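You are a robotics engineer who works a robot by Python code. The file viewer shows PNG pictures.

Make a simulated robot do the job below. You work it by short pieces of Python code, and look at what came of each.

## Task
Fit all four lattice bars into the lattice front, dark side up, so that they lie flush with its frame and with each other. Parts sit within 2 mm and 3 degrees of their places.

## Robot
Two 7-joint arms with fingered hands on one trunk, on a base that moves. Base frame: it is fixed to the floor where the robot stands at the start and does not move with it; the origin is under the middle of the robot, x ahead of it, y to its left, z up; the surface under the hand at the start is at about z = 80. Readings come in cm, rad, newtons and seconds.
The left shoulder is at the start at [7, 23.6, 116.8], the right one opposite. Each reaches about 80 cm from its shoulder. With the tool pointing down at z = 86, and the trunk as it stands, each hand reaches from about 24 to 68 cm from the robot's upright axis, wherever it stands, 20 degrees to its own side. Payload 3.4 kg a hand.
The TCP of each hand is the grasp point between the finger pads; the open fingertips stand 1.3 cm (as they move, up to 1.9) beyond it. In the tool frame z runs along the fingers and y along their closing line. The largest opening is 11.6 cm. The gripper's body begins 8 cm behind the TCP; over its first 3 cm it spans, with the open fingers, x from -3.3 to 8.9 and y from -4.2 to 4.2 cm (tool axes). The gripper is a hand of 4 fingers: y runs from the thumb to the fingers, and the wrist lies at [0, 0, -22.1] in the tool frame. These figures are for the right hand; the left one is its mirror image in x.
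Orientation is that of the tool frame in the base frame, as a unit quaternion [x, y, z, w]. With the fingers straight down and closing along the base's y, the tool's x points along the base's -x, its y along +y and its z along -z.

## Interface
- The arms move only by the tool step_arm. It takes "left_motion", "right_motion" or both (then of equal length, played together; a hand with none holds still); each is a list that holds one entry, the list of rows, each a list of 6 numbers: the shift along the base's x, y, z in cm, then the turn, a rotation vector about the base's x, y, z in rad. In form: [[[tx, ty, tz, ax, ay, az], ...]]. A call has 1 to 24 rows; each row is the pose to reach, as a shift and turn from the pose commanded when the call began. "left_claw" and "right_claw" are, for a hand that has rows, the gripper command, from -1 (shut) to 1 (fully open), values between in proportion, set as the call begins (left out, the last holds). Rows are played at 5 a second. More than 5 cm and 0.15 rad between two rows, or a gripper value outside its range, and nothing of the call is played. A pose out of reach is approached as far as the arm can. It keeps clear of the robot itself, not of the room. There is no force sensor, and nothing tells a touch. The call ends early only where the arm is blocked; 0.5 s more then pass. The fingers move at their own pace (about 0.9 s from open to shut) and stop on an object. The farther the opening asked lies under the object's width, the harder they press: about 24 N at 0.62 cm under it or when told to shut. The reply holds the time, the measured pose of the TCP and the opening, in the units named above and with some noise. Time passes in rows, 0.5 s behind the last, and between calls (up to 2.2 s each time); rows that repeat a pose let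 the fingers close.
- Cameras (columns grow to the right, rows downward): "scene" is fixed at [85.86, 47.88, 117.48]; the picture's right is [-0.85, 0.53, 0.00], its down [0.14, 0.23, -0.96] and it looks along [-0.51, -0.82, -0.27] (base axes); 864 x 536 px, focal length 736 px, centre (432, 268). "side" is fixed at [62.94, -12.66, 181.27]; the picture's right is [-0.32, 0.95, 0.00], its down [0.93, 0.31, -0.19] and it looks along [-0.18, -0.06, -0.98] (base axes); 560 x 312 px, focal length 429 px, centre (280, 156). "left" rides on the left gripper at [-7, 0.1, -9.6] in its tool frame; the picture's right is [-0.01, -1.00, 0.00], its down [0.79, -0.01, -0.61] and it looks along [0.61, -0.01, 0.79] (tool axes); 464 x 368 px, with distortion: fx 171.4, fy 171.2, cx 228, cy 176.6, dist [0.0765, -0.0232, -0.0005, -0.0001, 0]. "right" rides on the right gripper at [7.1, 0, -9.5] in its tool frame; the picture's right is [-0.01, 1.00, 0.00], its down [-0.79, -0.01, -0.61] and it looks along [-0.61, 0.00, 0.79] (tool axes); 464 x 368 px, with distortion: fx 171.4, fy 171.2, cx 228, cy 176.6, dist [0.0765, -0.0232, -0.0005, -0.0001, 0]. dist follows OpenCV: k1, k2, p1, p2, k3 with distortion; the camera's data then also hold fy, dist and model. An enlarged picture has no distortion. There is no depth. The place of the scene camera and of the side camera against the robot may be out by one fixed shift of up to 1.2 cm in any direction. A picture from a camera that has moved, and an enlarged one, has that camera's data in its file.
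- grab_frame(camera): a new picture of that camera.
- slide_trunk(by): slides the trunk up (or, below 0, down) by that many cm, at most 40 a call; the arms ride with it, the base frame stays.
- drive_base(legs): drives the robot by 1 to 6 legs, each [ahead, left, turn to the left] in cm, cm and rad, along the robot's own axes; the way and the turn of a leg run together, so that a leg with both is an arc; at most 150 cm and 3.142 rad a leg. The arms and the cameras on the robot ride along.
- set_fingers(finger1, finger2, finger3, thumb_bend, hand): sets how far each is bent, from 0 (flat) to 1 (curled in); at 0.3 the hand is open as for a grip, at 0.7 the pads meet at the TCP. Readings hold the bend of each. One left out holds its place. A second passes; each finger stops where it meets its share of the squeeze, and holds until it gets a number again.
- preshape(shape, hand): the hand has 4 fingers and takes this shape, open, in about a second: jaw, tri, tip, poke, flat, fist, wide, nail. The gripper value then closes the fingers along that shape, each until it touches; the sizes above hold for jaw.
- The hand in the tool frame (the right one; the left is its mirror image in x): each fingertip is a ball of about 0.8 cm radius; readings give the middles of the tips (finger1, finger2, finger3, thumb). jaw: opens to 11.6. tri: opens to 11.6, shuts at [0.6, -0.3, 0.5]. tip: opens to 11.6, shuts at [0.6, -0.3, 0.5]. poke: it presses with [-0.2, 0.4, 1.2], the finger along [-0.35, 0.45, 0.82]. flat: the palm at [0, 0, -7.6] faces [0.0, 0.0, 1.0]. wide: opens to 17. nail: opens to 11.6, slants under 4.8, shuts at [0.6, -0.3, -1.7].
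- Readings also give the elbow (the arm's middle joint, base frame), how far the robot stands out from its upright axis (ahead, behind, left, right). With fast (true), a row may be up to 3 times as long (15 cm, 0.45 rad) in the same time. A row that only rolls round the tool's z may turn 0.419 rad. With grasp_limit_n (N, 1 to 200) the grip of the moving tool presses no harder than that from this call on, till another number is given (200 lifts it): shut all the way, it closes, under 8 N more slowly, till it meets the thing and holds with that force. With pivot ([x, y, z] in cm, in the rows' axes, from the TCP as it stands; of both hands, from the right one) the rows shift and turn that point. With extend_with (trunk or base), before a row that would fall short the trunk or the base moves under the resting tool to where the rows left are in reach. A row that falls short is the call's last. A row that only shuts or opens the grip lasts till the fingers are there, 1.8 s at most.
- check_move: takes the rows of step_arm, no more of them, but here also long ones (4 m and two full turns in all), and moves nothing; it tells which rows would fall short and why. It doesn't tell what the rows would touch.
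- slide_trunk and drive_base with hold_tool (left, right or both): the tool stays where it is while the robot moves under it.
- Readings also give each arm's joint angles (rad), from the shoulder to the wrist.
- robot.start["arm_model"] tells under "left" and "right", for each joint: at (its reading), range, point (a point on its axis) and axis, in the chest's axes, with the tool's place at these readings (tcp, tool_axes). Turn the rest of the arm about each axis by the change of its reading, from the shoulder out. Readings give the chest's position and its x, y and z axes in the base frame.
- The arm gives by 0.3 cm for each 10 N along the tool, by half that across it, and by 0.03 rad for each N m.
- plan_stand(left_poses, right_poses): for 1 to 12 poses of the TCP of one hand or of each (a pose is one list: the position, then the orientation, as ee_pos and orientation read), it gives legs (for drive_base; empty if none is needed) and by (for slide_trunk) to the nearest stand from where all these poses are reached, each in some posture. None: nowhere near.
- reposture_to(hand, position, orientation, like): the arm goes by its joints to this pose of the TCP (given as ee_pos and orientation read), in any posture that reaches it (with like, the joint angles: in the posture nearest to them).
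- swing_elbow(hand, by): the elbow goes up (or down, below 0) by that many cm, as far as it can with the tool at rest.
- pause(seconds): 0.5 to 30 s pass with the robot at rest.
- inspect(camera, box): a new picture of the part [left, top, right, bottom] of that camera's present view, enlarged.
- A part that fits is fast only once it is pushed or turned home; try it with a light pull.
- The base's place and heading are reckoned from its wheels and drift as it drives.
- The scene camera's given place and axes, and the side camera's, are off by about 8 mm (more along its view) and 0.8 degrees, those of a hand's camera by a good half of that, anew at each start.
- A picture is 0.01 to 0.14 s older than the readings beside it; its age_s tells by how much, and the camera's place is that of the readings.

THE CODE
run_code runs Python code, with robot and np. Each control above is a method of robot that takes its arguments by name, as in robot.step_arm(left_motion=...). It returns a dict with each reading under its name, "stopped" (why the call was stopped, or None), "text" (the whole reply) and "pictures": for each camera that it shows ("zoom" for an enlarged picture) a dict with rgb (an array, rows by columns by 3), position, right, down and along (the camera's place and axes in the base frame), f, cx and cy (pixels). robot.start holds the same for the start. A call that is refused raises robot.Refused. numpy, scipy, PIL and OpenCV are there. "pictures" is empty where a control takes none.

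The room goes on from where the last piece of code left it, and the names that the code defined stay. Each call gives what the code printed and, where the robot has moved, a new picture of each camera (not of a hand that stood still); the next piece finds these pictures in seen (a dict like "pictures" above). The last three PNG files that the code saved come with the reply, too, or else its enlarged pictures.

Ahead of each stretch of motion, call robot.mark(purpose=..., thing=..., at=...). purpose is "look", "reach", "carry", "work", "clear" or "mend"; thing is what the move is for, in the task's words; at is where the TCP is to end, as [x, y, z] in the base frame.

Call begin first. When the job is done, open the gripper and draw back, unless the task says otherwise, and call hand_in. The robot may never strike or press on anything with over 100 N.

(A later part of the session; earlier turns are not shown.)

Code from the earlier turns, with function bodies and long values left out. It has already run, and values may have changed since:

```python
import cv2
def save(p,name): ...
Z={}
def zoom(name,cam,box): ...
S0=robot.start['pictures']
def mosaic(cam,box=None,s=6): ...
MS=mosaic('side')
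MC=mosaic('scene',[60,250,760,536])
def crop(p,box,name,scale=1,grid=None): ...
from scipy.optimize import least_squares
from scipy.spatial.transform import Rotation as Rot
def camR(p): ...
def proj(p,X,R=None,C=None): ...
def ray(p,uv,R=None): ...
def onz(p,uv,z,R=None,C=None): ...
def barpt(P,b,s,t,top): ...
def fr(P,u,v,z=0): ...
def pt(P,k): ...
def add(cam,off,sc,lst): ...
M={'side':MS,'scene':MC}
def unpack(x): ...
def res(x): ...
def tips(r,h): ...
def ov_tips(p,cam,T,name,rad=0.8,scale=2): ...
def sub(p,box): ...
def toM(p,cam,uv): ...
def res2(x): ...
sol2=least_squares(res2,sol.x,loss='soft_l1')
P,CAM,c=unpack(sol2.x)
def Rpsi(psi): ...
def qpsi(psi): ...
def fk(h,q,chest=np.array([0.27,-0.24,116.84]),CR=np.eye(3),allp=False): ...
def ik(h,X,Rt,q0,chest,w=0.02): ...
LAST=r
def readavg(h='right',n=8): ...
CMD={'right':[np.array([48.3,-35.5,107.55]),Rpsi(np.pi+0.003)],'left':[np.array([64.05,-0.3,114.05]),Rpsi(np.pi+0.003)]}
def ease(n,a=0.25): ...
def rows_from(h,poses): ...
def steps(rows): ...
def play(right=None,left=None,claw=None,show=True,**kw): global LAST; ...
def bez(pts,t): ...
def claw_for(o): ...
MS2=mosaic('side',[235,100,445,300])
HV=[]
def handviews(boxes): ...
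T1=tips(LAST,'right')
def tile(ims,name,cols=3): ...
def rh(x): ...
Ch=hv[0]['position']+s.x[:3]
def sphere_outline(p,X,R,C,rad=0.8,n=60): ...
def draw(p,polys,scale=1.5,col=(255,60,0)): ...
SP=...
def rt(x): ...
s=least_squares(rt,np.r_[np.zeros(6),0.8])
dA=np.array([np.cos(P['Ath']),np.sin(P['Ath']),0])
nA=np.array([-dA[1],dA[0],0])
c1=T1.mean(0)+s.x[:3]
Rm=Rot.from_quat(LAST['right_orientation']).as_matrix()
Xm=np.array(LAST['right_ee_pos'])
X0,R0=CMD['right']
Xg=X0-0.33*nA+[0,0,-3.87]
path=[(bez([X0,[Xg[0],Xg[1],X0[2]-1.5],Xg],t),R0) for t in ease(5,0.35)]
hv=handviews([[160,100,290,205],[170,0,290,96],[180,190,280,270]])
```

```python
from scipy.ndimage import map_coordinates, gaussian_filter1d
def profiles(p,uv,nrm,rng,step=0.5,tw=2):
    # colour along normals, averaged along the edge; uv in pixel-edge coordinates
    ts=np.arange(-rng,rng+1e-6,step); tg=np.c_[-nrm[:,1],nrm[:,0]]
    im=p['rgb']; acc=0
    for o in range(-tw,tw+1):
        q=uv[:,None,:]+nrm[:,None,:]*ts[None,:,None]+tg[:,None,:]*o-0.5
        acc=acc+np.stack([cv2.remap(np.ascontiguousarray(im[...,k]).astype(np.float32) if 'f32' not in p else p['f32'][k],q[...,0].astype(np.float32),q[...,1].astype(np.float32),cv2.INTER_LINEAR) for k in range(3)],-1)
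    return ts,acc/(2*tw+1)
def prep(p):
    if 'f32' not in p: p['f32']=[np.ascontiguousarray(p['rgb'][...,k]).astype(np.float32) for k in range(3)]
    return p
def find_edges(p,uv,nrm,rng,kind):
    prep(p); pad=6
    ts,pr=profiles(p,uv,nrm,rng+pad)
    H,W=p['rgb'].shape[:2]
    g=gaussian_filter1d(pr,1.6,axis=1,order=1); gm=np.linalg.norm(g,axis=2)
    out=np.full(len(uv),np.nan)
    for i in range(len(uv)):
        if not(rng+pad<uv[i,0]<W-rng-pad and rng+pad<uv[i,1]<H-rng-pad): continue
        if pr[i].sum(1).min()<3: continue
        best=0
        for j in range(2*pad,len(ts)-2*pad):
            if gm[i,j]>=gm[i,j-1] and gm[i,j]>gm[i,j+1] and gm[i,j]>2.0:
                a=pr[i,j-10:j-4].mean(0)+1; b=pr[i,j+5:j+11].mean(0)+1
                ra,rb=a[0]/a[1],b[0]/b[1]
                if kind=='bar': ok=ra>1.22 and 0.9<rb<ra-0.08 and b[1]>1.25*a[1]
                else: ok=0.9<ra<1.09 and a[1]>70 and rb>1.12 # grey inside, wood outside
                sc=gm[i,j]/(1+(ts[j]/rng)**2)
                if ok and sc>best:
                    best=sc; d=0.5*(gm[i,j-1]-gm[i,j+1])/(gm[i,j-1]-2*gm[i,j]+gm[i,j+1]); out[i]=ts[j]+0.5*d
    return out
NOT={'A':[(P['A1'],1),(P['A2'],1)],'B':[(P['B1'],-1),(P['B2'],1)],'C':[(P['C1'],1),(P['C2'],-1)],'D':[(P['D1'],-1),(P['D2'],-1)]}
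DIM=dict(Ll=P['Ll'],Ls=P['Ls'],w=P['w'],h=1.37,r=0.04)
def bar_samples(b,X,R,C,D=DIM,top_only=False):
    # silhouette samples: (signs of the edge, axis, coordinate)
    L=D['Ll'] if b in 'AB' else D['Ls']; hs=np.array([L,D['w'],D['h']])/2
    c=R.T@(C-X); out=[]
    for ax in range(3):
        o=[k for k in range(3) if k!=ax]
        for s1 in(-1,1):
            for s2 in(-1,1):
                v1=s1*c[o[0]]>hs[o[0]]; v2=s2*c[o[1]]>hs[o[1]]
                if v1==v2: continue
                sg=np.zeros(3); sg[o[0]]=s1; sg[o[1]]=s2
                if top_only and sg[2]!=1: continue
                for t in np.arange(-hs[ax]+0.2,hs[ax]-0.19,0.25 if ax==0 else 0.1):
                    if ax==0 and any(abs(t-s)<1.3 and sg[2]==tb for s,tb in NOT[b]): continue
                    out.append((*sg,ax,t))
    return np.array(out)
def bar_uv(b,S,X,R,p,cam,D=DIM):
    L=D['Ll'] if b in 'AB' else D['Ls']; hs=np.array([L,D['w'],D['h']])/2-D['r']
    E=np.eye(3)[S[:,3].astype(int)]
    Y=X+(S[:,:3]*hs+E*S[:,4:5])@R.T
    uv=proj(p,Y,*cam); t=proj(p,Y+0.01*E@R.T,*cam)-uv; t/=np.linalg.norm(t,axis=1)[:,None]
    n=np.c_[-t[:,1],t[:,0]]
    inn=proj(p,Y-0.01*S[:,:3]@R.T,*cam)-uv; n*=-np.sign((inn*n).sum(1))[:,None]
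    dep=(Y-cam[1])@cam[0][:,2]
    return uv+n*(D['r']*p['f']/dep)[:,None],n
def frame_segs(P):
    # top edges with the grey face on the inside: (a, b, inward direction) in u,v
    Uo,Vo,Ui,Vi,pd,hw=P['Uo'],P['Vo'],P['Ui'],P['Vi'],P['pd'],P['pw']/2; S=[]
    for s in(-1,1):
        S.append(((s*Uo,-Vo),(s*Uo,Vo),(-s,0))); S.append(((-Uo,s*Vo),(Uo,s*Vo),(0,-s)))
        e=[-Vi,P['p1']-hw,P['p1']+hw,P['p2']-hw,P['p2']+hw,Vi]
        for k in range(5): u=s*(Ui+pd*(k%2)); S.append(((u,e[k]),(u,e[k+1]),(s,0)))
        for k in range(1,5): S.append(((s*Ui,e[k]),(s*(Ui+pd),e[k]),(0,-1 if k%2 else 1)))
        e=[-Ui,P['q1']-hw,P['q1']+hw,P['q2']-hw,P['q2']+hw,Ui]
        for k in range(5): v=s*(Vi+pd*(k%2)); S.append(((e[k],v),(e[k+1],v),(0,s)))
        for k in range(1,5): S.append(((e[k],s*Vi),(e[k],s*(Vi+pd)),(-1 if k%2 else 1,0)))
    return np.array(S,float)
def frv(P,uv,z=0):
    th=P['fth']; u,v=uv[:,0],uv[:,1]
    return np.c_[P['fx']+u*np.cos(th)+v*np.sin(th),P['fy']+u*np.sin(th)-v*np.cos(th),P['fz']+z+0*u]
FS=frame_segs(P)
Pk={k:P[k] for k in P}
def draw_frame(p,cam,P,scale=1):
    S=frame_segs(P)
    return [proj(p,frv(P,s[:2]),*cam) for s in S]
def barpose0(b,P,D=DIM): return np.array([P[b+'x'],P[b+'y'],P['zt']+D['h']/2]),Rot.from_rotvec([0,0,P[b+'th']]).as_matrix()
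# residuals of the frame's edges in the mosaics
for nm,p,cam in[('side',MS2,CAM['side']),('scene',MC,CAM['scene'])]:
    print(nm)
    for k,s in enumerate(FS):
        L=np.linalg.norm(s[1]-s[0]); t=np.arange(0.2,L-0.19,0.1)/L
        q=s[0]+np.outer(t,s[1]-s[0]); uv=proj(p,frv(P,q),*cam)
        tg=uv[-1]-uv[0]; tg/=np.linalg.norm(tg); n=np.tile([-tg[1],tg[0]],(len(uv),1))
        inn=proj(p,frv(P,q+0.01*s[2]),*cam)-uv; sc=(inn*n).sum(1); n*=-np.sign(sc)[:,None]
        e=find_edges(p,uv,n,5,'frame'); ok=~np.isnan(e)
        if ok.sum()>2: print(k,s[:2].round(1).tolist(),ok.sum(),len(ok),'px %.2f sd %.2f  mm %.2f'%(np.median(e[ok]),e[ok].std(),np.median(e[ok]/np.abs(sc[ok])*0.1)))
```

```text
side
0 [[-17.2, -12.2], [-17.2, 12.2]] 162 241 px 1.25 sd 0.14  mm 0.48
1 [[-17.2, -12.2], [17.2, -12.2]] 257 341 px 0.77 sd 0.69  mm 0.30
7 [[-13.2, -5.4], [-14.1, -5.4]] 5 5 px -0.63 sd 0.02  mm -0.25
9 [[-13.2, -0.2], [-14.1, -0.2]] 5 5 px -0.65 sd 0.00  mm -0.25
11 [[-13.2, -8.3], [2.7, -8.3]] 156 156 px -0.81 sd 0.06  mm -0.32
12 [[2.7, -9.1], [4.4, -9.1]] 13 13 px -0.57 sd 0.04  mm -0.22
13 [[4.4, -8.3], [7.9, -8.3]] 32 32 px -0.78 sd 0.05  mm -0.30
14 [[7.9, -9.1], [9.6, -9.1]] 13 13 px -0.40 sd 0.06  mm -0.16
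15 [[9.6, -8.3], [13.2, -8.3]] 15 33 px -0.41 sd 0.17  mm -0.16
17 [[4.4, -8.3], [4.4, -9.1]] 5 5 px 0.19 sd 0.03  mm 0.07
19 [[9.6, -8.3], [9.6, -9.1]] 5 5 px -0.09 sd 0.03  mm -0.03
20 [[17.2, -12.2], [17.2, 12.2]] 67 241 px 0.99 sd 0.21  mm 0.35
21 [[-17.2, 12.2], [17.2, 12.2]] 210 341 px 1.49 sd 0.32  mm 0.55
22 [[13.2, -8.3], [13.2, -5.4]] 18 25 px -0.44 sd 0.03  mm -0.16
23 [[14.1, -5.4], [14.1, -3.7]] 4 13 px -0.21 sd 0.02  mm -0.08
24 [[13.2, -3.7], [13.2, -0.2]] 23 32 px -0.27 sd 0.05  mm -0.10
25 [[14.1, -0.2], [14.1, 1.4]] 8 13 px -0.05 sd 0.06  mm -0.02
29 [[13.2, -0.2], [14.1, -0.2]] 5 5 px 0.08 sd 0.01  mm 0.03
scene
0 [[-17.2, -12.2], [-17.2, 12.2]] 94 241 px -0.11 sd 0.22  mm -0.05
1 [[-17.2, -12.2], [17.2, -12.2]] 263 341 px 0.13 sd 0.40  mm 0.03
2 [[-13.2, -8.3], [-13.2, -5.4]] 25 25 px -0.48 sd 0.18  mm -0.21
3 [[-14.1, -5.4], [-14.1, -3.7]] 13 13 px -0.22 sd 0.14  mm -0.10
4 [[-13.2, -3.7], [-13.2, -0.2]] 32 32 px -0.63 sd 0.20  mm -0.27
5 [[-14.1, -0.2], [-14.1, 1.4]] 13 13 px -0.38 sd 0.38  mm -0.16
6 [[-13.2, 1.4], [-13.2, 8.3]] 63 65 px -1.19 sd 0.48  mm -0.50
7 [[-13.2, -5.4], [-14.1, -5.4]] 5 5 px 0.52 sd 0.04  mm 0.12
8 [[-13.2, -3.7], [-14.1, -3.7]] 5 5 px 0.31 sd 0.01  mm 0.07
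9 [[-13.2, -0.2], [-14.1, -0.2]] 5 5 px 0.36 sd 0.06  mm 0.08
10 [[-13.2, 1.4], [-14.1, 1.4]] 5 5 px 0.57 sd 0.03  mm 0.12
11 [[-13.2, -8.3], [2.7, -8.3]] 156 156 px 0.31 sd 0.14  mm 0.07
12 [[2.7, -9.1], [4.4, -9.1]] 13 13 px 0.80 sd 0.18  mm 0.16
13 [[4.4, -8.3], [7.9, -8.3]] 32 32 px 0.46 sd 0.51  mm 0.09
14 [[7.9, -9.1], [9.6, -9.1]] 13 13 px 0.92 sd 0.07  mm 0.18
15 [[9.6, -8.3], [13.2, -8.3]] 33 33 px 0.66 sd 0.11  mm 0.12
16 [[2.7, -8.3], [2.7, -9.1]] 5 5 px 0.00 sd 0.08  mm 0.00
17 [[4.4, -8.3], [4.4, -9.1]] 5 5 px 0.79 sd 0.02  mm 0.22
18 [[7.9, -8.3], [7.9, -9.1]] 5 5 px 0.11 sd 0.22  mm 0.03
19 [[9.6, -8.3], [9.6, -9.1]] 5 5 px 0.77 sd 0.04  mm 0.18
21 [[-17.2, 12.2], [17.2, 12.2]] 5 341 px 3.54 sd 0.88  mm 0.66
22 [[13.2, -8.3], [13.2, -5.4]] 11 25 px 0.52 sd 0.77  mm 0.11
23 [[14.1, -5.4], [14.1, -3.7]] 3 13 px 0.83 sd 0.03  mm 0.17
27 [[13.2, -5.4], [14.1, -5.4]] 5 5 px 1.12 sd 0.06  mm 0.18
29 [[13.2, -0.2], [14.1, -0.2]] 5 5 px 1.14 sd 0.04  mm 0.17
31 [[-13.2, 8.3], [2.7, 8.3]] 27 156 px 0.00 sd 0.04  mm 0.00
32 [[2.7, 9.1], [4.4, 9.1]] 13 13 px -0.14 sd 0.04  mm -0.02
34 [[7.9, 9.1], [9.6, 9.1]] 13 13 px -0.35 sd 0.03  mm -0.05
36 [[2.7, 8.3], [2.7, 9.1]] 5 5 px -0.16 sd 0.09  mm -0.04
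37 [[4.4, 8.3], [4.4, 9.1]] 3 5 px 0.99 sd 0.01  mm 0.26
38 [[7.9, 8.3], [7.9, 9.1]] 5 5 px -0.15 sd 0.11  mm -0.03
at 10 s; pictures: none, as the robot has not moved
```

```python
PICS={'side':MS,'scene':MC}
def collect_static(P,CAM,D):
    E=[]
    S=frame_segs(P)
    for cn,p in[('side',MS2),('scene',MC)]:
        cam=CAM[cn]
        for k,s in enumerate(S):
            if k in(0,1,20,21): continue
            L=np.linalg.norm(s[1]-s[0]); t=np.arange(0.2,L-0.19,0.1 if L<2 else 0.4)/L
            q=s[0]+np.outer(t,s[1]-s[0]); uv=proj(p,frv(P,q),*cam)
            tg=uv[-1]-uv[0]; tg/=np.linalg.norm(tg); n=np.tile([-tg[1],tg[0]],(len(uv),1))
            inn=proj(p,frv(P,q+0.01*s[2]),*cam)-uv; n*=-np.sign((inn*n).sum(1))[:,None]
            e=find_edges(p,uv,n,4,'frame'); ok=~np.isnan(e)
            if ok.sum()>2: E.append(('F',cn,k,t[ok],(uv+n*e[:,None])[ok],n[ok]))
    for cn,p in PICS.items():
        cam=CAM[cn]
        for b in 'ABCD':
            X,R=barpose0(b,P,D); Sx=bar_samples(b,X,R,cam[1],D); uv,n=bar_uv(b,Sx,X,R,p,cam,D)
            e=find_edges(p,uv,n,4,'bar'); ok=~np.isnan(e)
            E.append((b,cn,None,Sx[ok],(uv+n*e[:,None])[ok],n[ok]))
    return E
EE=collect_static(P,CAM,DIM); print([(e[0],e[1],len(e[3])) for e in EE if e[0]!='F'])
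xprev=sol2.x.copy()
def res3(x,split=False):
    P,cams,c=unpack(x[:-1]); D=dict(Ll=P['Ll'],Ls=P['Ls'],w=P['w'],h=P['h'],r=x[-1]); S=frame_segs(P); out=[]
    for b,cn,k,t,uv,n in EE:
        if b=='F': m=proj(M[cn],frv(P,S[k][0]+np.outer(t,S[k][1]-S[k][0])),*cams[cn])
        else: m,_=bar_uv(b,t,*barpose0(b,P,D),M[cn],cams[cn],D)
        out.append(((m-uv)*n).sum(1))
    if split: return out
    return np.r_[np.concatenate(out)/0.5,res2(x[:-1]),(x[-1]-0.04)/0.02]
sol3=least_squares(res3,np.r_[sol2.x,0.04],loss='soft_l1',max_nfev=25)
P3,CAM3,c3=unpack(sol3.x[:-1])
print({k:(round(float(v),3),round(float(v-P[k]),3)) for k,v in P3.items()},sol3.x[-1])
for e,o in zip(EE,res3(sol3.x,True)): print(e[:3],len(o),'%.2f %.2f'%(np.median(o),o.std()),end=' | ')
```

```text
[('A', 'side', 99), ('B', 'side', 99), ('C', 'side', 155), ('D', 'side', 88), ('A', 'scene', 62), ('B', 'scene', 42), ('C', 'scene', 77), ('D', 'scene', 51)]
{'zt': (80.051, -0.031), 'h': (1.371, 0.029), 'w': (1.577, 0.024), 'Ll': (28.083, 0.051), 'Ls': (18.107, 0.018), 'fx': (51.143, -0.023), 'fy': (-3.596, -0.039), 'fth': (1.307, -0.001), 'fz': (83.159, -0.02), 'fd': (1.397, 0.008), 'Uo': (17.22, 0.014), 'Vo': (12.252, 0.016), 'Ui': (13.258, 0.02), 'Vi': (8.279, 0.006), 'pd': (0.826, -0.006), 'pw': (1.653, -0.019), 'nw': (1.714, 0.002), 'p1': (-4.586, -0.006), 'p2': (0.601, -0.004), 'q1': (3.594, 0.012), 'q2': (8.774, 0.018), 'Ax': (63.445, -0.011), 'Ay': (-24.536, -0.027), 'Ath': (1.286, 0.0), 'Bx': (62.574, -0.01), 'By': (-45.013, -0.046), 'Bth': (1.324, -0.0), 'Cx': (40.56, -0.052), 'Cy': (-52.281, -0.054), 'Cth': (-0.194, 0.001), 'Dx': (73.492, -0.008), 'Dy': (-34.925, -0.055), 'Dth': (1.271, -0.001), 'A1': (-8.733, 0.018), 'A2': (-3.539, 0.031), 'B1': (-8.818, 0.021), 'B2': (-3.525, 0.037), 'C1': (-0.591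, 0.016), 'C2': (4.592, 0.023), 'D1': (-0.559, 0.019), 'D2': (4.609, 0.015)} 0.031002505794451015
('F', 'side', 7) 5 -0.01 0.02 | ('F', 'side', 9) 5 0.06 0.00 | ('F', 'side', 11) 39 0.03 0.07 | ('F', 'side', 12) 13 0.04 0.04 | ('F', 'side', 13) 8 0.10 0.05 | ('F', 'side', 14) 13 -0.07 0.06 | ('F', 'side', 15) 4 -0.13 0.19 | ('F', 'side', 17) 5 -0.07 0.03 | ('F', 'side', 19) 5 -0.00 0.03 | ('F', 'side', 22) 4 0.04 0.02 | ('F', 'side', 23) 4 0.00 0.02 | ('F', 'side', 24) 4 -0.08 0.04 | ('F', 'side', 25) 8 -0.09 0.06 | ('F', 'side', 29) 5 -0.30 0.01 | ('F', 'scene', 2) 7 -0.02 0.25 | ('F', 'scene', 3) 13 -0.16 0.14 | ('F', 'scene', 4) 8 0.00 0.19 | ('F', 'scene', 5) 13 -0.12 0.37 | ('F', 'scene', 6) 17 0.30 0.73 | ('F', 'scene', 7) 5 -0.04 0.04 | ('F', 'scene', 8) 5 0.09 0.01 | ('F', 'scene', 9) 5 0.04 0.06 | ('F', 'scene', 10) 5 -0.02 0.03 | ('F', 'scene', 11) 39 0.00 0.10 | ('F', 'scene', 12) 13 -0.03 0.18 | ('F', 'scene', 13) 8 0.00 0.62 | ('F', 'scene', 14) 13 -0.01 0.08 | ('F', 'scene', 15) 9 -0.06 0.13 | ('F', 'scene', 16) 5 0.13 0.07 | ('F', 'scene', 17) 5 -0.19 0.01 | ('F', 'scene', 18) 5 0.10 0.22 | ('F', 'scene', 19) 5 -0.14 0.04 | ('F', 'scene', 22) 3 -0.12 0.02 | ('F', 'scene', 23) 3 -0.00 0.03 | ('F', 'scene', 27) 5 0.04 0.06 | ('F', 'scene', 29) 5 0.02 0.04 | ('F', 'scene', 31) 7 -0.19 0.04 | ('F', 'scene', 32) 13 0.02 0.03 | ('F', 'scene', 34) 13 0.07 0.03 | ('F', 'scene', 36) 5 -0.15 0.09 | ('F', 'scene', 37) 3 0.12 0.01 | ('F', 'scene', 38) 5 -0.14 0.12 | ('A', 'side', None) 99 -0.15 0.52 | ('B', 'side', None) 99 -0.20 0.92 | ('C', 'side', None) 155 -0.03 0.15 | ('D', 'side', None) 88 -0.02 1.18 | ('A', 'scene', None) 62 -0.10 1.24 | ('B', 'scene', None) 42 0.06 1.11 | ('C', 'scene', None) 77 -0.05 0.67 | ('D', 'scene', None) 51 -0.02 0.45 |
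at 10 s; pictures: none, as the robot has not moved
```

```python
P=P3; CAM.update(CAM3); DIM.update(Ll=P['Ll'],Ls=P['Ls'],w=P['w'],h=P['h'],r=sol3.x[-1])
NOT={'A':[(P['A1'],1),(P['A2'],1)],'B':[(P['B1'],-1),(P['B2'],1)],'C':[(P['C1'],1),(P['C2'],-1)],'D':[(P['D1'],-1),(P['D2'],-1)]}
def shot(cn,Xw):
    p0=S0[cn]; H,W=p0['rgb'].shape[:2]; uv=proj(p0,Xw,*CAM[cn])[0]
    tw,th=(144,89) if cn=='scene' else (93,52)
    x=int(np.clip(uv[0]-tw/2,0,W-tw)); y=int(np.clip(uv[1]-th/2,0,H-th))
    p=robot.inspect(camera=cn,box=[x,y,x+tw,y+th])['pictures']['zoom']; p['cn']=cn; return p
def shots(b,X,R,ss=None):
    L=DIM['Ll'] if b in 'AB' else DIM['Ls']
    if ss is None: ss=[-L/2+2,L/2-2]
    return [shot(cn,X+R[:,0]*s) for cn in('scene','side') for s in ss]
def fit_bar(b,pics,X,R,rngs=(25,10,4,3),pri=(1,1,1,0.02,0.05,0.1),top_only=False,verbose=True):
    X0,R0=X.copy(),R.copy(); x=np.zeros(6); pri=np.array(pri)
    pose=lambda x:(X0+R0@x[:3],R0@Rot.from_rotvec(x[3:]).as_matrix())
    for rng in rngs:
        X,R=pose(x); E=[]
        for p in pics:
            cam=p.get('cam',CAM.get(p['cn'])); Sx=bar_samples(b,X,R,cam[1],top_only=top_only); uv,n=bar_uv(b,Sx,X,R,p,cam)
            e=find_edges(p,uv,n,rng if p['cn']!='side' else max(3,rng*0.6),'bar'); ok=~np.isnan(e)
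            if ok.any(): E.append((p,cam,Sx[ok],(uv+n*e[:,None])[ok],n[ok]))
        def f(x):
            X,R=pose(x)
            return np.r_[np.concatenate([((bar_uv(b,S_,X,R,p,cam)[0]-uv)*n).sum(1) for p,cam,S_,uv,n in E])/max(0.5,rng/8),x/pri]
        s=least_squares(f,x,loss='cauchy' if rng<20 else 'soft_l1'); x=s.x
    sd=np.sqrt(np.diag(np.linalg.inv(s.jac.T@s.jac)))
    if verbose: print('n',[len(e[2]) for e in E],'med res px %.2f'%(np.median(np.abs(s.fun[:-6]))*0.5),'sd',sd.round(4),'moved',x.round(3))
    fit_bar.E=E
    return pose(x)
def box_edges(b,X,R):
    L=DIM['Ll'] if b in 'AB' else DIM['Ls']; hs=np.array([L,DIM['w'],DIM['h']])/2; out=[]
    for ax in range(3):
        o=[k for k in range(3) if k!=ax]
        for s1 in(-1,1):
            for s2 in(-1,1):
                sg=np.zeros(3); sg[o[0]]=s1; sg[o[1]]=s2; e=np.eye(3)[ax]
                out.append(X+(np.array([sg-e,sg+e])*hs)@R.T)
    return out
def show(b,pics,X,R,name='fit.png',lines=False):
    ims=[]
    for p in pics:
        cam=p.get('cam',CAM.get(p['cn'])); sc=864/p['rgb'].shape[1]
        im=draw(p,[proj(p,e,*cam) for e in box_edges(b,X,R)] if lines else [],sc)
        for q,cm,S_,uv,n in fit_bar.E:
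            if q is p:
                m=bar_uv(b,S_,X,R,p,cam)[0]; e=np.abs(((m-uv)*n).sum(1))
                for a,ee in zip(uv,e): cv2.circle(im,(int(a[0]*sc),int(a[1]*sc)),1,(0,255,0) if ee<1 else (255,0,0),-1)
        ims.append(im)
    tile(ims,name,2)
def rpy(R): return Rot.from_matrix(R).as_euler('ZYX')[::-1]
X,R=barpose0('A',P)
pics=shots('A',X,R)
Xb,Rb=fit_bar('A',pics,X,R,rngs=(40,25,10,4,3))
print(Xb,rpy(Rb)); show('A',pics,Xb,Rb,lines=True)
```

```text
n [3, 46, 8, 39] med res px 0.13 sd [0.0088 0.0064 0.0259 0.0028 0.0016 0.0006] moved [ 0.026  0.115  0.066 -0.017  0.006 -0.022]
[ 63.3416566  -24.47851894  80.80179792] [-0.01680025  0.0053302   1.26445328]
at 10 s; pictures: fit.png
```

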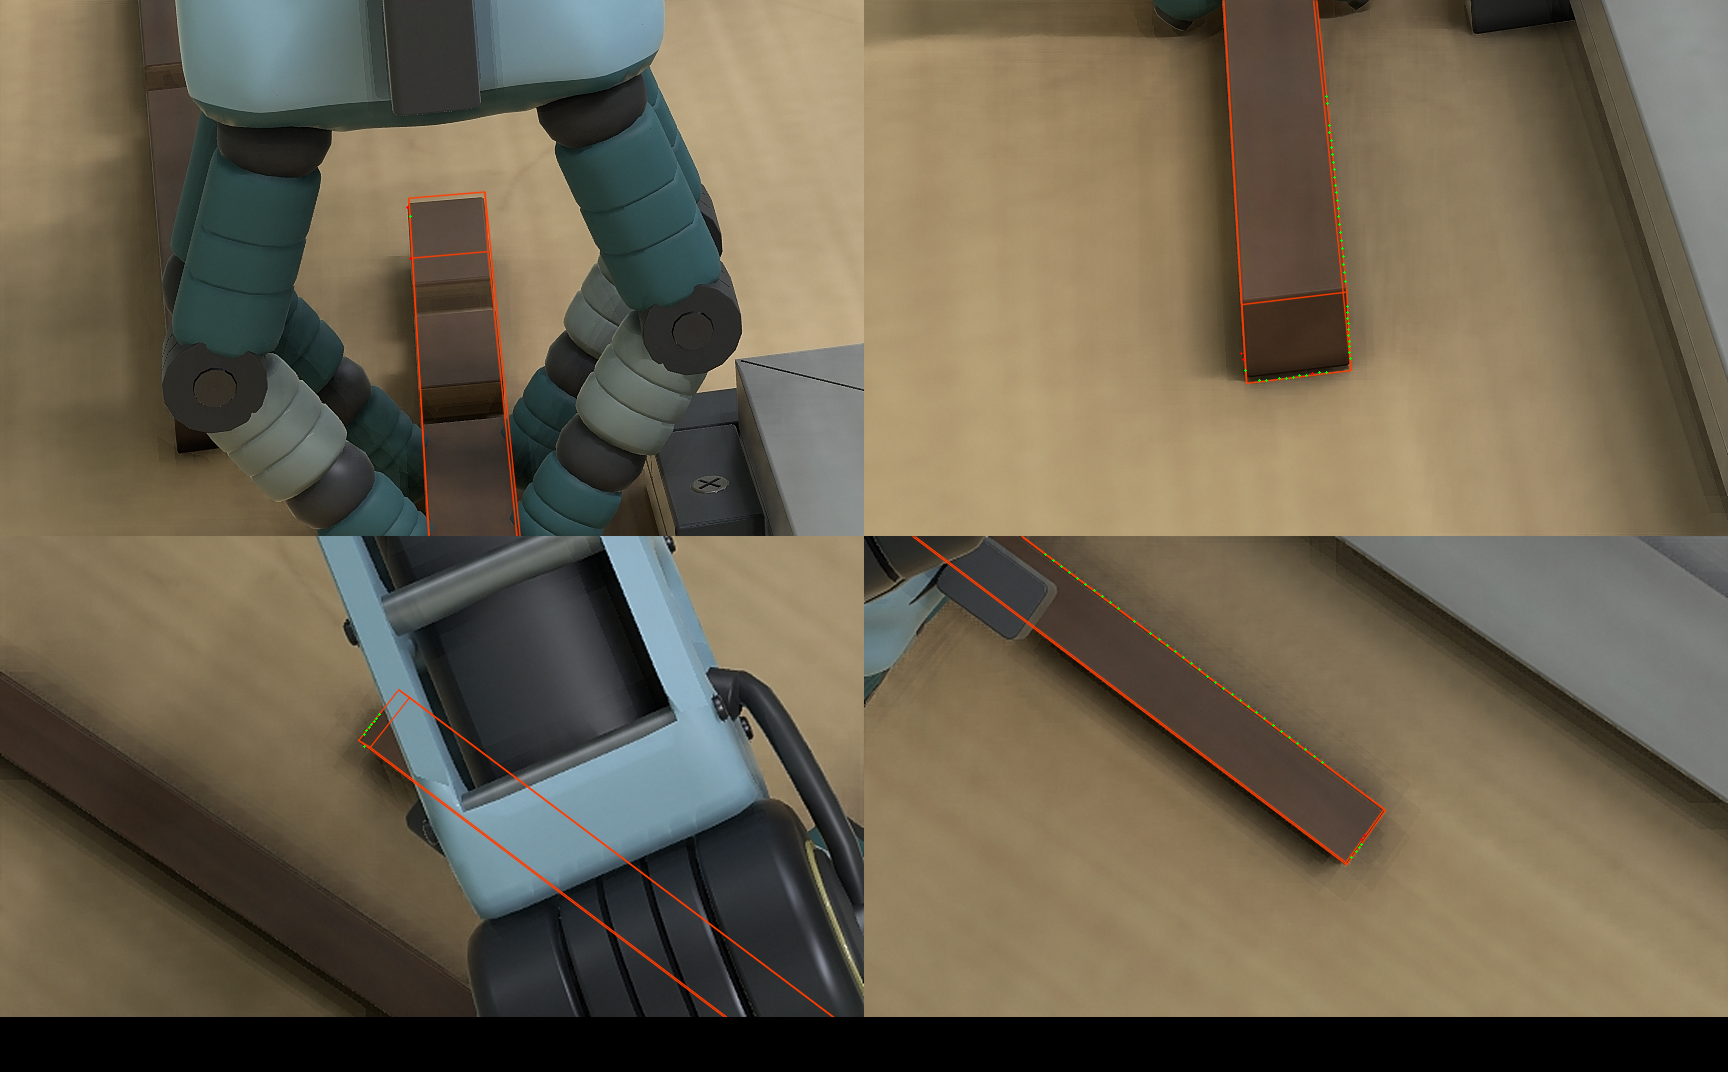

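```python
def rows_from(h,poses):
    X0,R0=CMD[h]; out=[]; prev=np.zeros(3)
    for X,R in poses:
        v=Rot.from_matrix(R@R0.T).as_rotvec(); a=np.linalg.norm(v)
        if a>1e-6:
            v=min([v,v*(a-2*np.pi)/a],key=lambda w:np.linalg.norm(w-prev))
        prev=v; out.append([*map(float,X-X0),*map(float,v)])
    return out
def Rz(a): return Rot.from_rotvec([0,0,a]).as_matrix()
def sstep(t): t=np.clip(t,0,1); return t*t*(3-2*t)
def trap(t,a=0.25):
    t=np.clip(t,0,1); v=1/(1-a)
    return np.where(t<a,v*t*t/(2*a),np.where(t>1-a,1-v*(1-t)**2/(2*a),v*(t-a/2)))
def arc(X1,dpsi,n,ztop,t0=0.15,t1=0.9,up=0.3,down=0.3,R1=None):
    X0,R0=CMD['right']; out=[]
    extra=np.zeros(3) if R1 is None else Rot.from_matrix(R1@(Rz(dpsi)@R0).T).as_rotvec()
    for t in np.arange(1,n+1)/n:
        s=float(trap((t-t0)/(t1-t0)))
        X=X0+(X1-X0)*s
        X[2]=X0[2]+(ztop-X0[2])*sstep(t/up)+(X1[2]-ztop)*sstep((t-1+down)/down)
        out.append((X,Rot.from_rotvec(extra*s).as_matrix()@Rz(dpsi*s)@R0))
    return out
TGT={'A':(0,P['p1'],np.pi),'B':(0,P['p2'],np.pi),'C':(P['q2'],0,np.pi/2),'D':(P['q1'],0,np.pi/2)}
def target(b,lift=0):
    u,v,a=TGT[b]; return fr(P,u,v,-P['fd']+DIM['h']/2+lift),Rz(P['fth']+a)
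OFF=np.array([-0.25,0,0.18])   # model minus robot
Xb=np.array([63.34,-24.48,P['zt']+DIM['h']/2]); yawb=1.2645
dpsi=P['fth']+np.pi-yawb
rel=Xb-(CMD['right'][0]+OFF)
Xt,Rt=target('A',P['fd']+1.0)
X1=Xt-Rz(dpsi)@rel-OFF
path=arc(X1,dpsi,22,89.0,t0=0.14)
print(X1,steps(rows_from('right',path)))
print(robot.check_move(right_motion=[rows_from('right',path)])['text'])
robot.mark(purpose="carry",thing="long lattice bar with two top notches",at=[float(X1[0]),float(X1[1]),float(X1[2]-1.0-P['fd'])])
try:
    r=play(right=path)
except robot.Refused as ex: print('refused',ex)
```

```text
[46.77827412 -2.28611962 85.53778726] (np.float64(2.24), np.float64(0.254))
every row is in reach
right fingertips at the last pose, as now bent (base frame): [[48.6, -0.7, 85.2], [47.7, -4.4, 85.2], [45.1, -3.8, 85.2], [46.0, -0.1, 85.2]]
refused row 7 steps farther than a row can; nothing moved
at 10 s; pictures: scene, side
```

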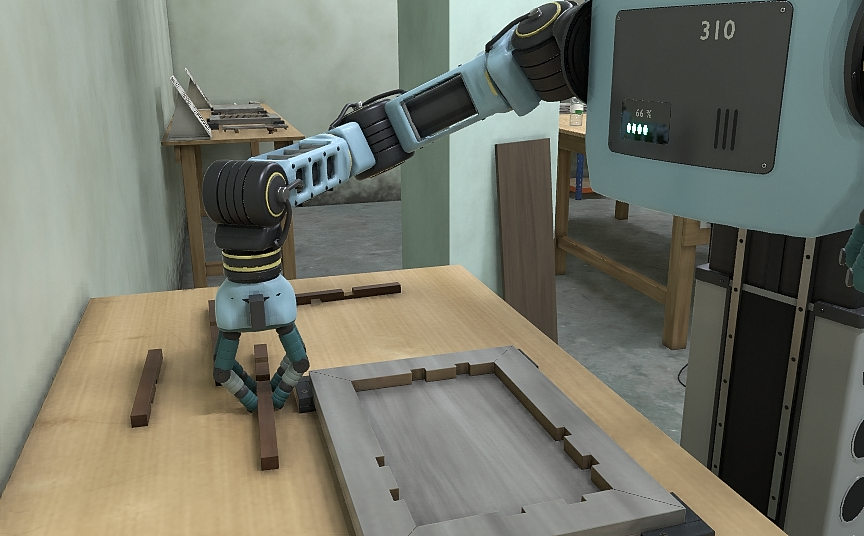

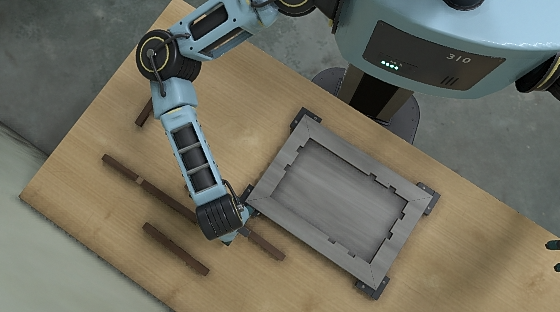

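```python
path=arc(X1,dpsi,24,89.0,t0=0.13)
print(steps(rows_from('right',path)))
r=play(right=path,fast=True)
X,R=target('A',P['fd']+1.0)
pics=shots('A',X,R); tile([cv2.resize(p['rgb'],(864,int(p['rgb'].shape[0]*864/p['rgb'].shape[1]))) for p in pics],'fit.png',2)
```

```text
(np.float64(2.02), np.float64(0.23))
t 14.8 stopped None pos [46.72 -2.14 85.65] err [-0.06  0.15  0.11] [ 0.004  -0.0019 -0.0003] w 1.33
 tips [[1.94, 1.44, 0.4], [-1.84, 1.36, 0.38], [-1.93, -1.2, 0.43], [1.85, -1.11, 0.28]] q [1.119, 0.452, -1.517, 2.166, -1.993, 1.67, -1.213] elbow [47.57, -32.57, 106.0] chest [17.23, 0.31, 116.97]
  []
at 15 s; pictures: scene, right, side, fit.png
```

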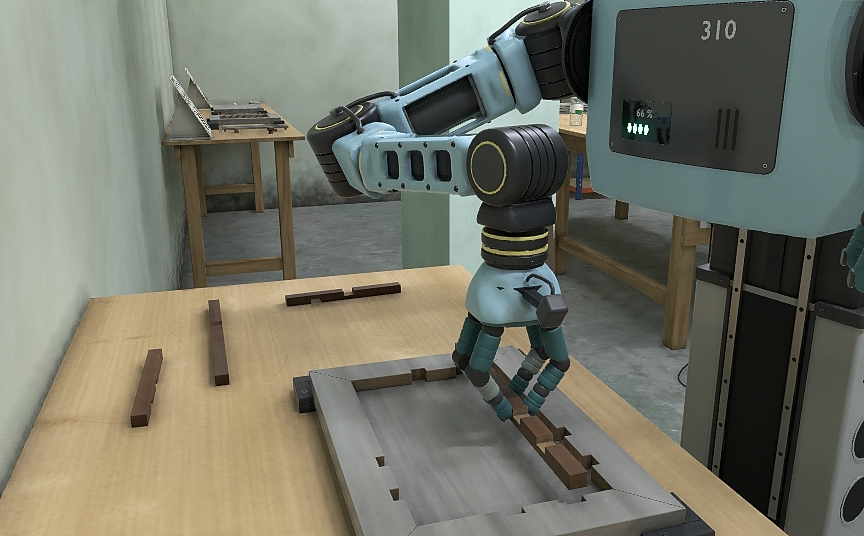

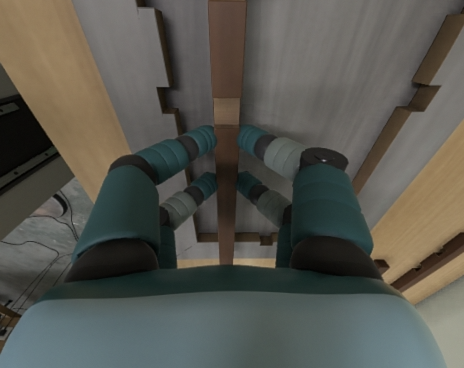

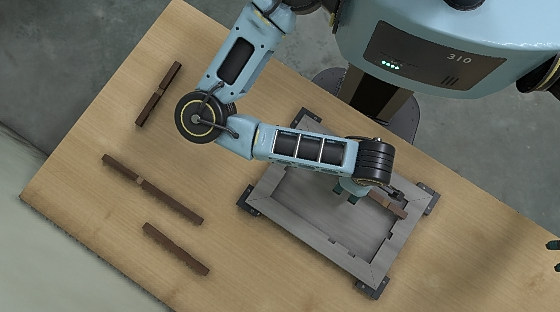

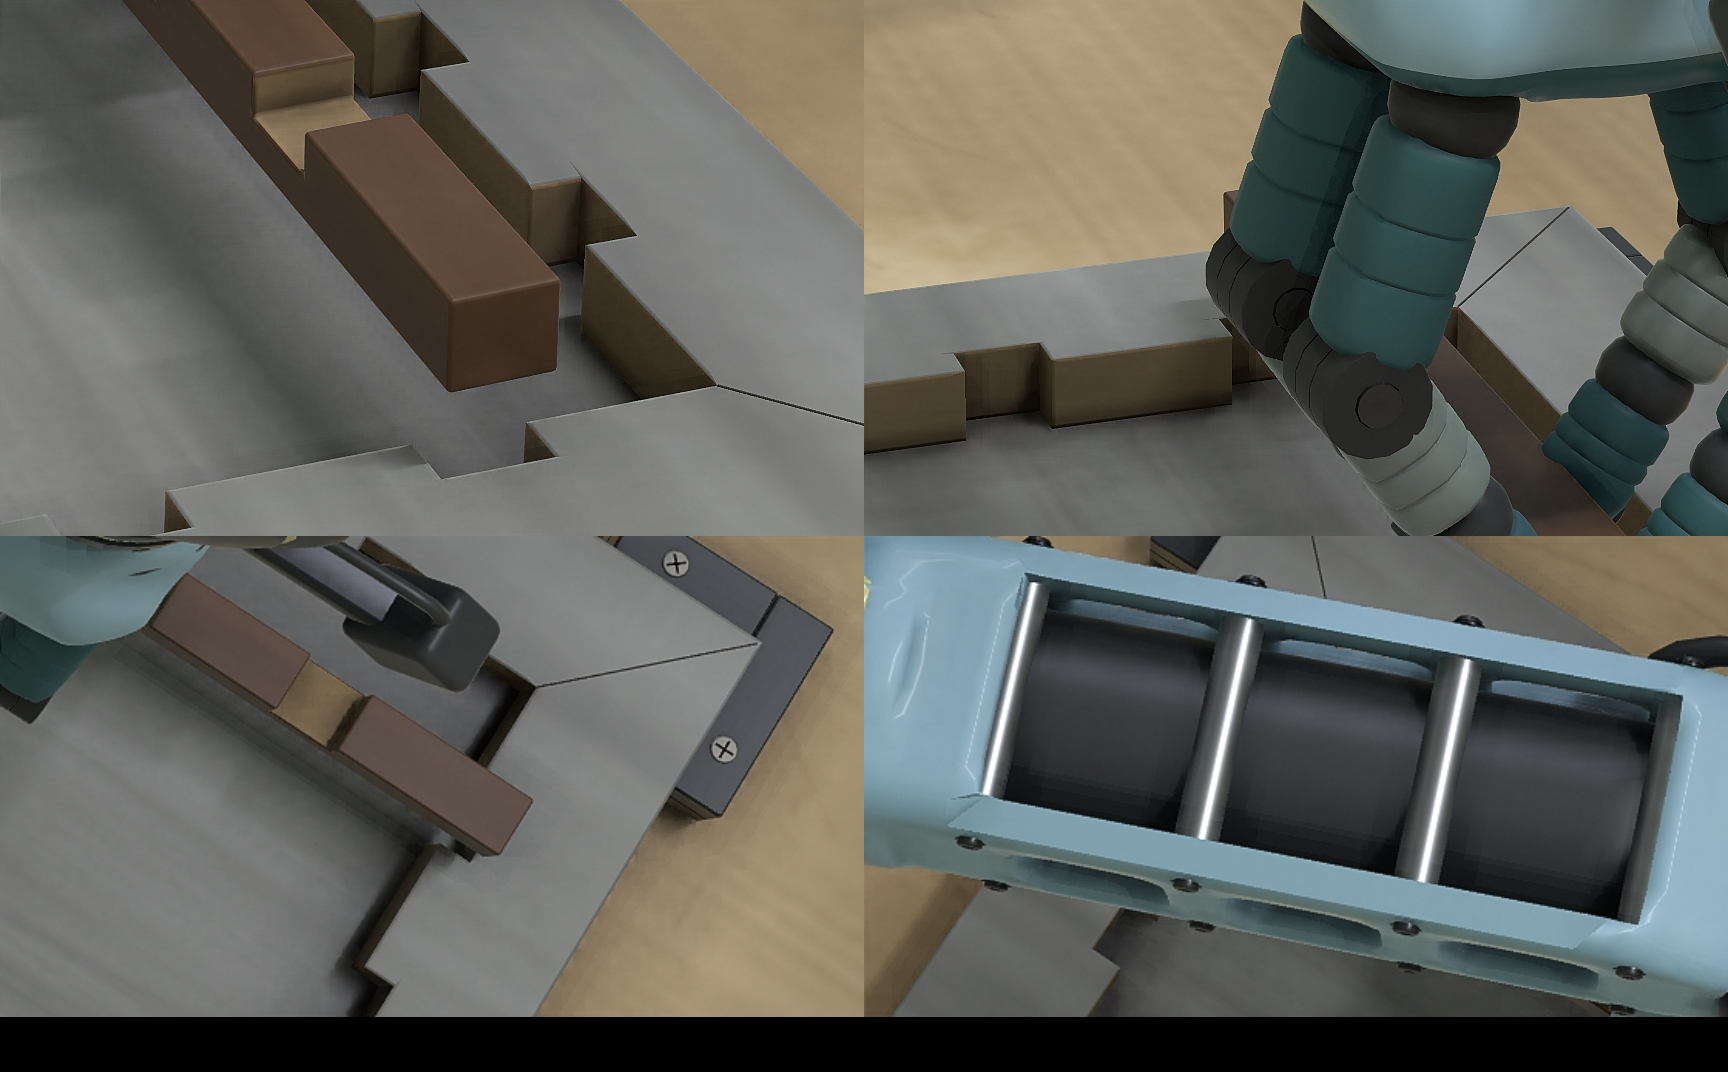

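```python
def red(c): return (c[...,0]-c[...,1]-0.45*(c[...,0]-c[...,2]))/c[...,1]
def find_edges(p,uv,nrm,rng,kind):
    prep(p); pad=6
    ts,pr=profiles(p,uv,nrm,rng+pad)
    H,W=p['rgb'].shape[:2]
    g=gaussian_filter1d(pr,1.6,axis=1,order=1); gm=np.linalg.norm(g,axis=2)
    out=np.full(len(uv),np.nan)
    for i in range(len(uv)):
        if not(rng+pad<uv[i,0]<W-rng-pad and rng+pad<uv[i,1]<H-rng-pad): continue
        if pr[i].sum(1).min()<3: continue
        best=0
        for j in range(2*pad,len(ts)-2*pad):
            if gm[i,j]>=gm[i,j-1] and gm[i,j]>gm[i,j+1] and gm[i,j]>1.5:
                a=pr[i,j-11:j-5].mean(0)+1; b=pr[i,j+6:j+12].mean(0)+1
                ra,rb=a[0]/a[1],b[0]/b[1]
                if kind=='bar': ok=ra>1.15 and red(a)>0.04 and rb>0.93 and red(b)<red(a)-0.045 and red(b)<0.05 and b[1]>1.1*a[1]
                else: ok=0.9<ra<1.1 and a[1]>55 and rb>1.12 and red(b)<0.05 and b[1]<a[1]*0.92
                sc=gm[i,j]/(1+(ts[j]/rng)**2)
                if ok and sc>best:
                    best=sc; d=0.5*(gm[i,j-1]-gm[i,j+1])/(gm[i,j-1]-2*gm[i,j]+gm[i,j+1]); out[i]=ts[j]+0.5*d
    return out
pics.append(shot('scene',X+R[:,0]*-3))
Xb,Rb=fit_bar('A',pics,X,R,rngs=(40,25,10,4,3))
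def report(b,Xb,Rb):
    Xt,Rt=target(b); L=DIM['Ll'] if b in 'AB' else DIM['Ls']
    d=Rt.T@(Xb-Xt); a=Rot.from_matrix(Rt.T@Rb).as_rotvec()
    print('centre off (s,t,z) cm',d.round(3),'roll,pitch,yaw',a.round(4))
    for s in(-1,1): print('  end',s,(Rt.T@(Xb+Rb[:,0]*s*L/2-Xt)-[s*L/2,0,0]).round(3))
report('A',Xb,Rb); show('A',[pics[i] for i in(0,1,2,4)],Xb,Rb)
hv=handviews([[185,200,285,280],[120,0,250,105],[150,70,280,175],[370,0,464,120],[190,0,290,80],[340,100,440,200]]); HV.append((LAST,hv)); tile([p['rgb'] for p in hv],'hv.png')
```

```text
n [27, 38, 6] med res px 0.10 sd [0.0045 0.0169 0.0267 0.0054 0.0021 0.0013] moved [-0.006 -0.014  0.283 -0.022 -0.002 -0.002]
centre off (s,t,z) cm [-0.006 -0.014  2.68 ] roll,pitch,yaw [-0.0218 -0.0024 -0.0016]
  end -1 [-0.006  0.008  2.646]
  end 1 [-0.006 -0.036  2.715]
at 15 s; pictures: fit.png, hv.png
```

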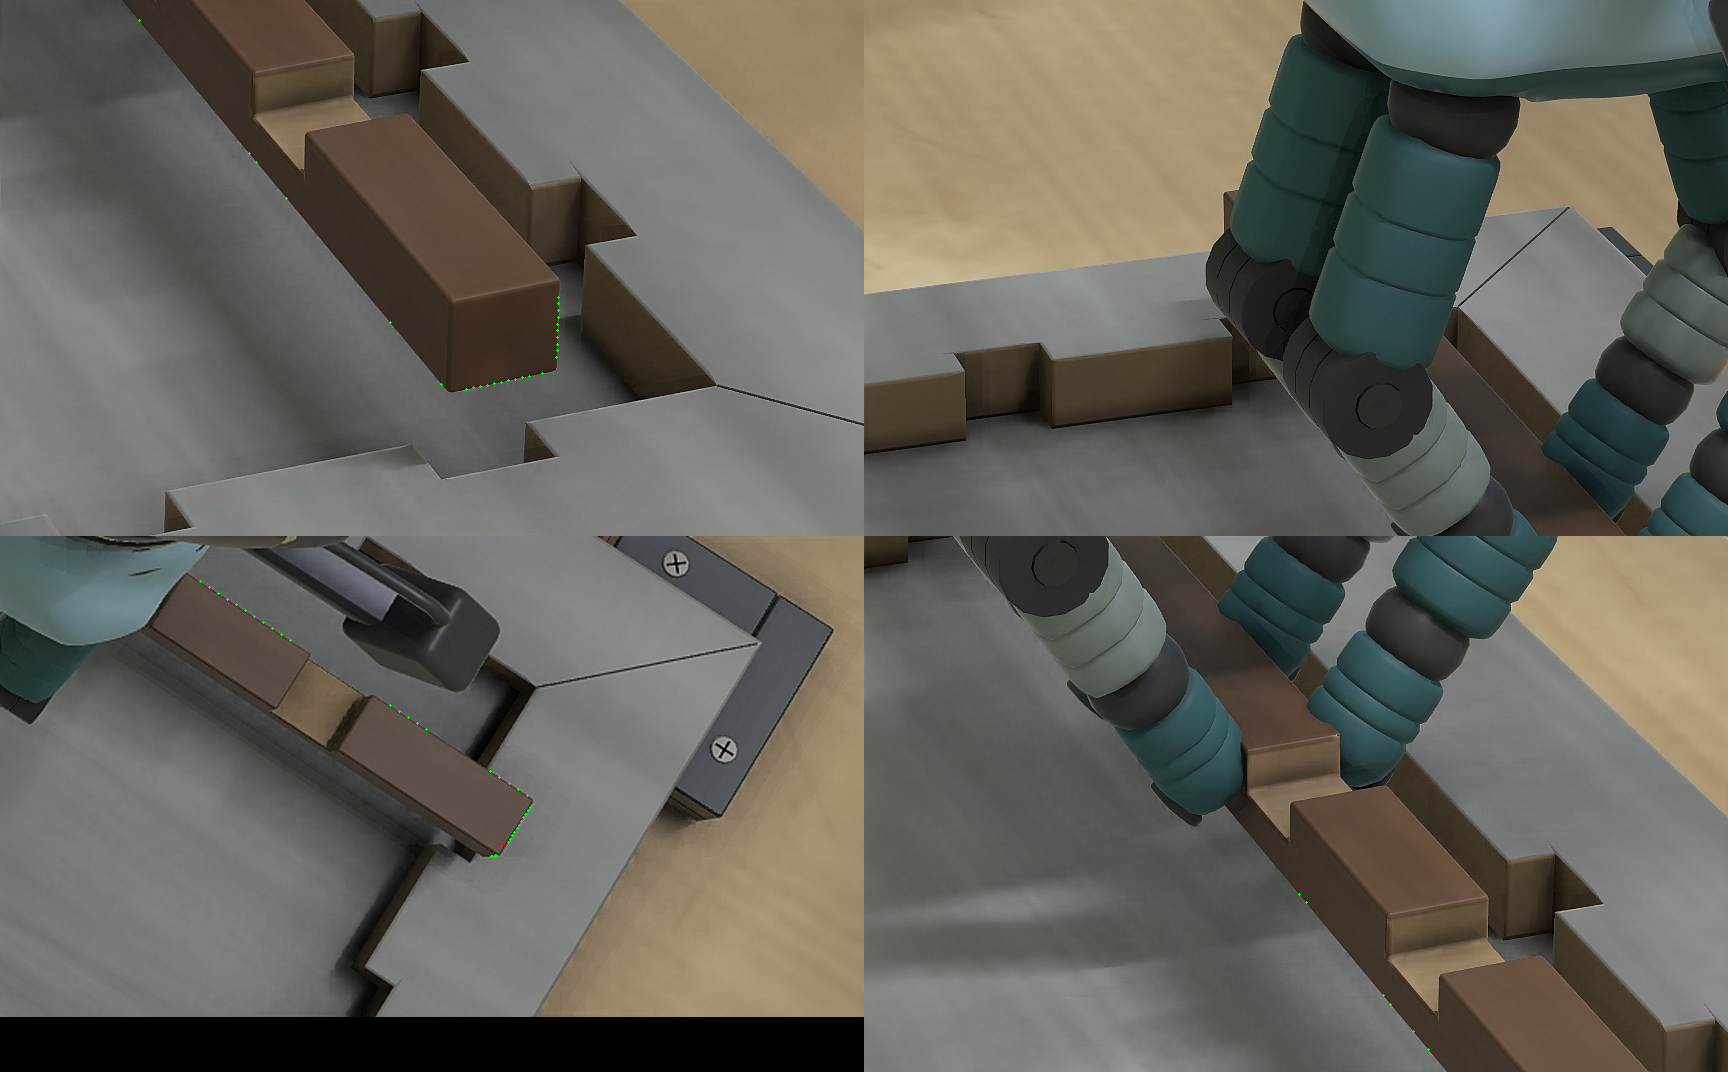

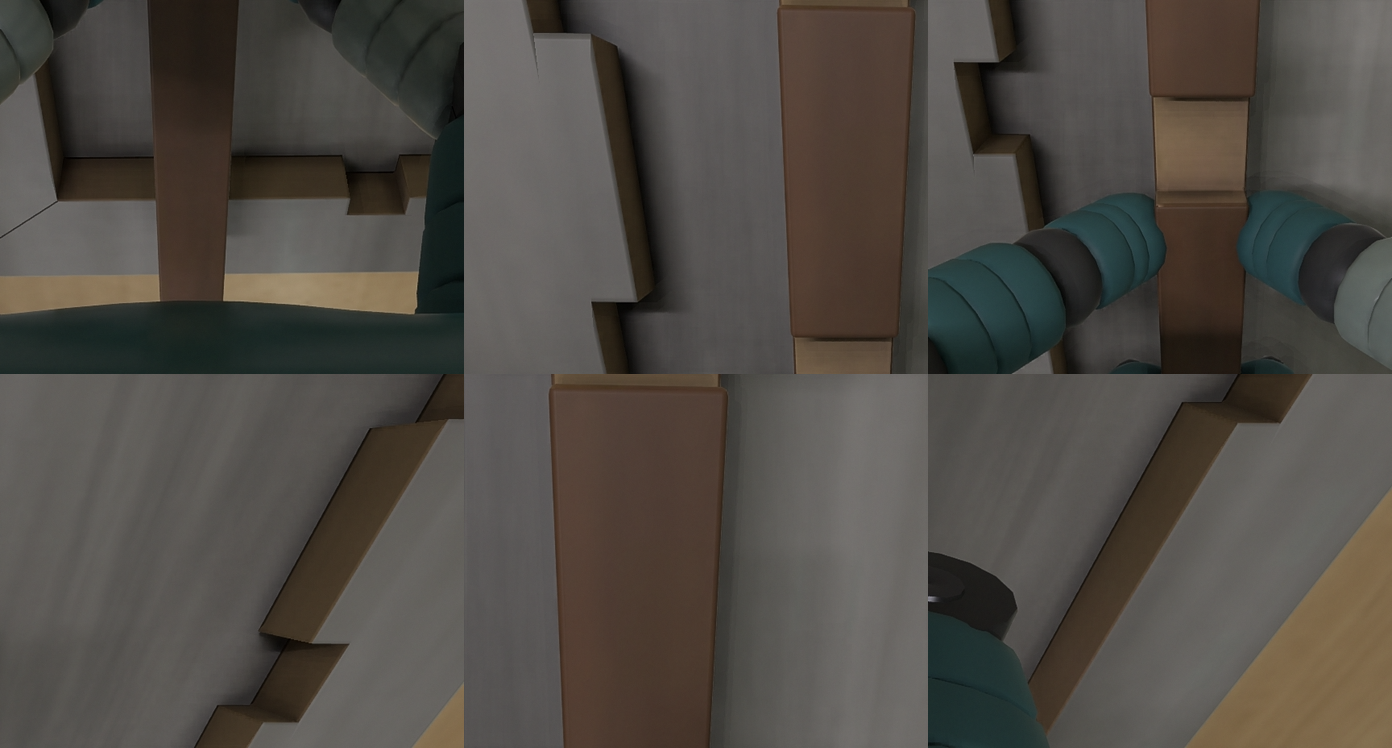

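```python
def col(p,x,y,n=''): 
    c=p['rgb'][y-2:y+3,x-2:x+3].reshape(-1,3).mean(0)+1; print(n,c.round(),round(c[0]/c[1],2),round(float(red(c)),3))
p=pics[0]
for n,x,y in[('top',430,200),('side',360,250),('side low',345,255),('out',330,262),('end',500,340),('wall',620,310),('wall2',490,180),('frame',700,250),('gap',500,200)]: col(p,x,y,n)
p=pics[4]
for n,x,y in[('top',340,130),('side',450,360),('wall',360,60),('top2',290,50)]: col(p,x,y,n)
p=pics[2]
for n,x,y in[('top',280,160),('side',260,170),('out',255,178)]: col(p,x,y,n)
for n,p,x,y in[('top',hv[0],190,250),('top',hv[0],190,30),('wall',hv[0],280,180),('frame',hv[0],280,240),('panel',hv[0],280,100),('table',hv[0],280,285),('wall',hv[1],155,150),('wall',hv[3],350,130),('top',hv[4],170,150)]: col(p,x,y,n)
```

```text
top [96. 76. 64.] 1.27 0.074
side [55. 46. 37.] 1.19 0.016
side low [55. 46. 37.] 1.2 0.019
out [107. 107. 107.] 1.0 -0.006
end [59. 43. 31.] 1.37 0.08
wall [57. 48. 33.] 1.18 -0.038
wall2 [61. 51. 37.] 1.2 -0.016
frame [132. 133. 131.] 0.99 -0.008
gap [59. 49. 36.] 1.2 -0.016
top [51. 47. 42.] 1.1 0.01
side [61. 51. 40.] 1.2 0.014
wall [44. 60. 58.] 0.73 -0.159
top2 [63. 56. 52.] 1.11 0.025
top [95. 82. 75.] 1.15 0.045
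side [59. 54. 48.] 1.1 -0.002
out [57. 58. 55.] 0.98 -0.027
top [68. 51. 40.] 1.31 0.073
top [36. 29. 23.] 1.25 0.042
wall [58. 48. 33.] 1.21 -0.021
frame [103. 103. 100.] 1.0 -0.015
panel [69. 67. 63.] 1.03 -0.014
table [158. 140. 111.] 1.13 -0.026
wall [50. 41. 28.] 1.24 -0.005
wall [60. 49. 35.] 1.23 -0.003
top [80. 61. 52.] 1.3 0.1
at 15 s; pictures: none, as the robot has not moved
```

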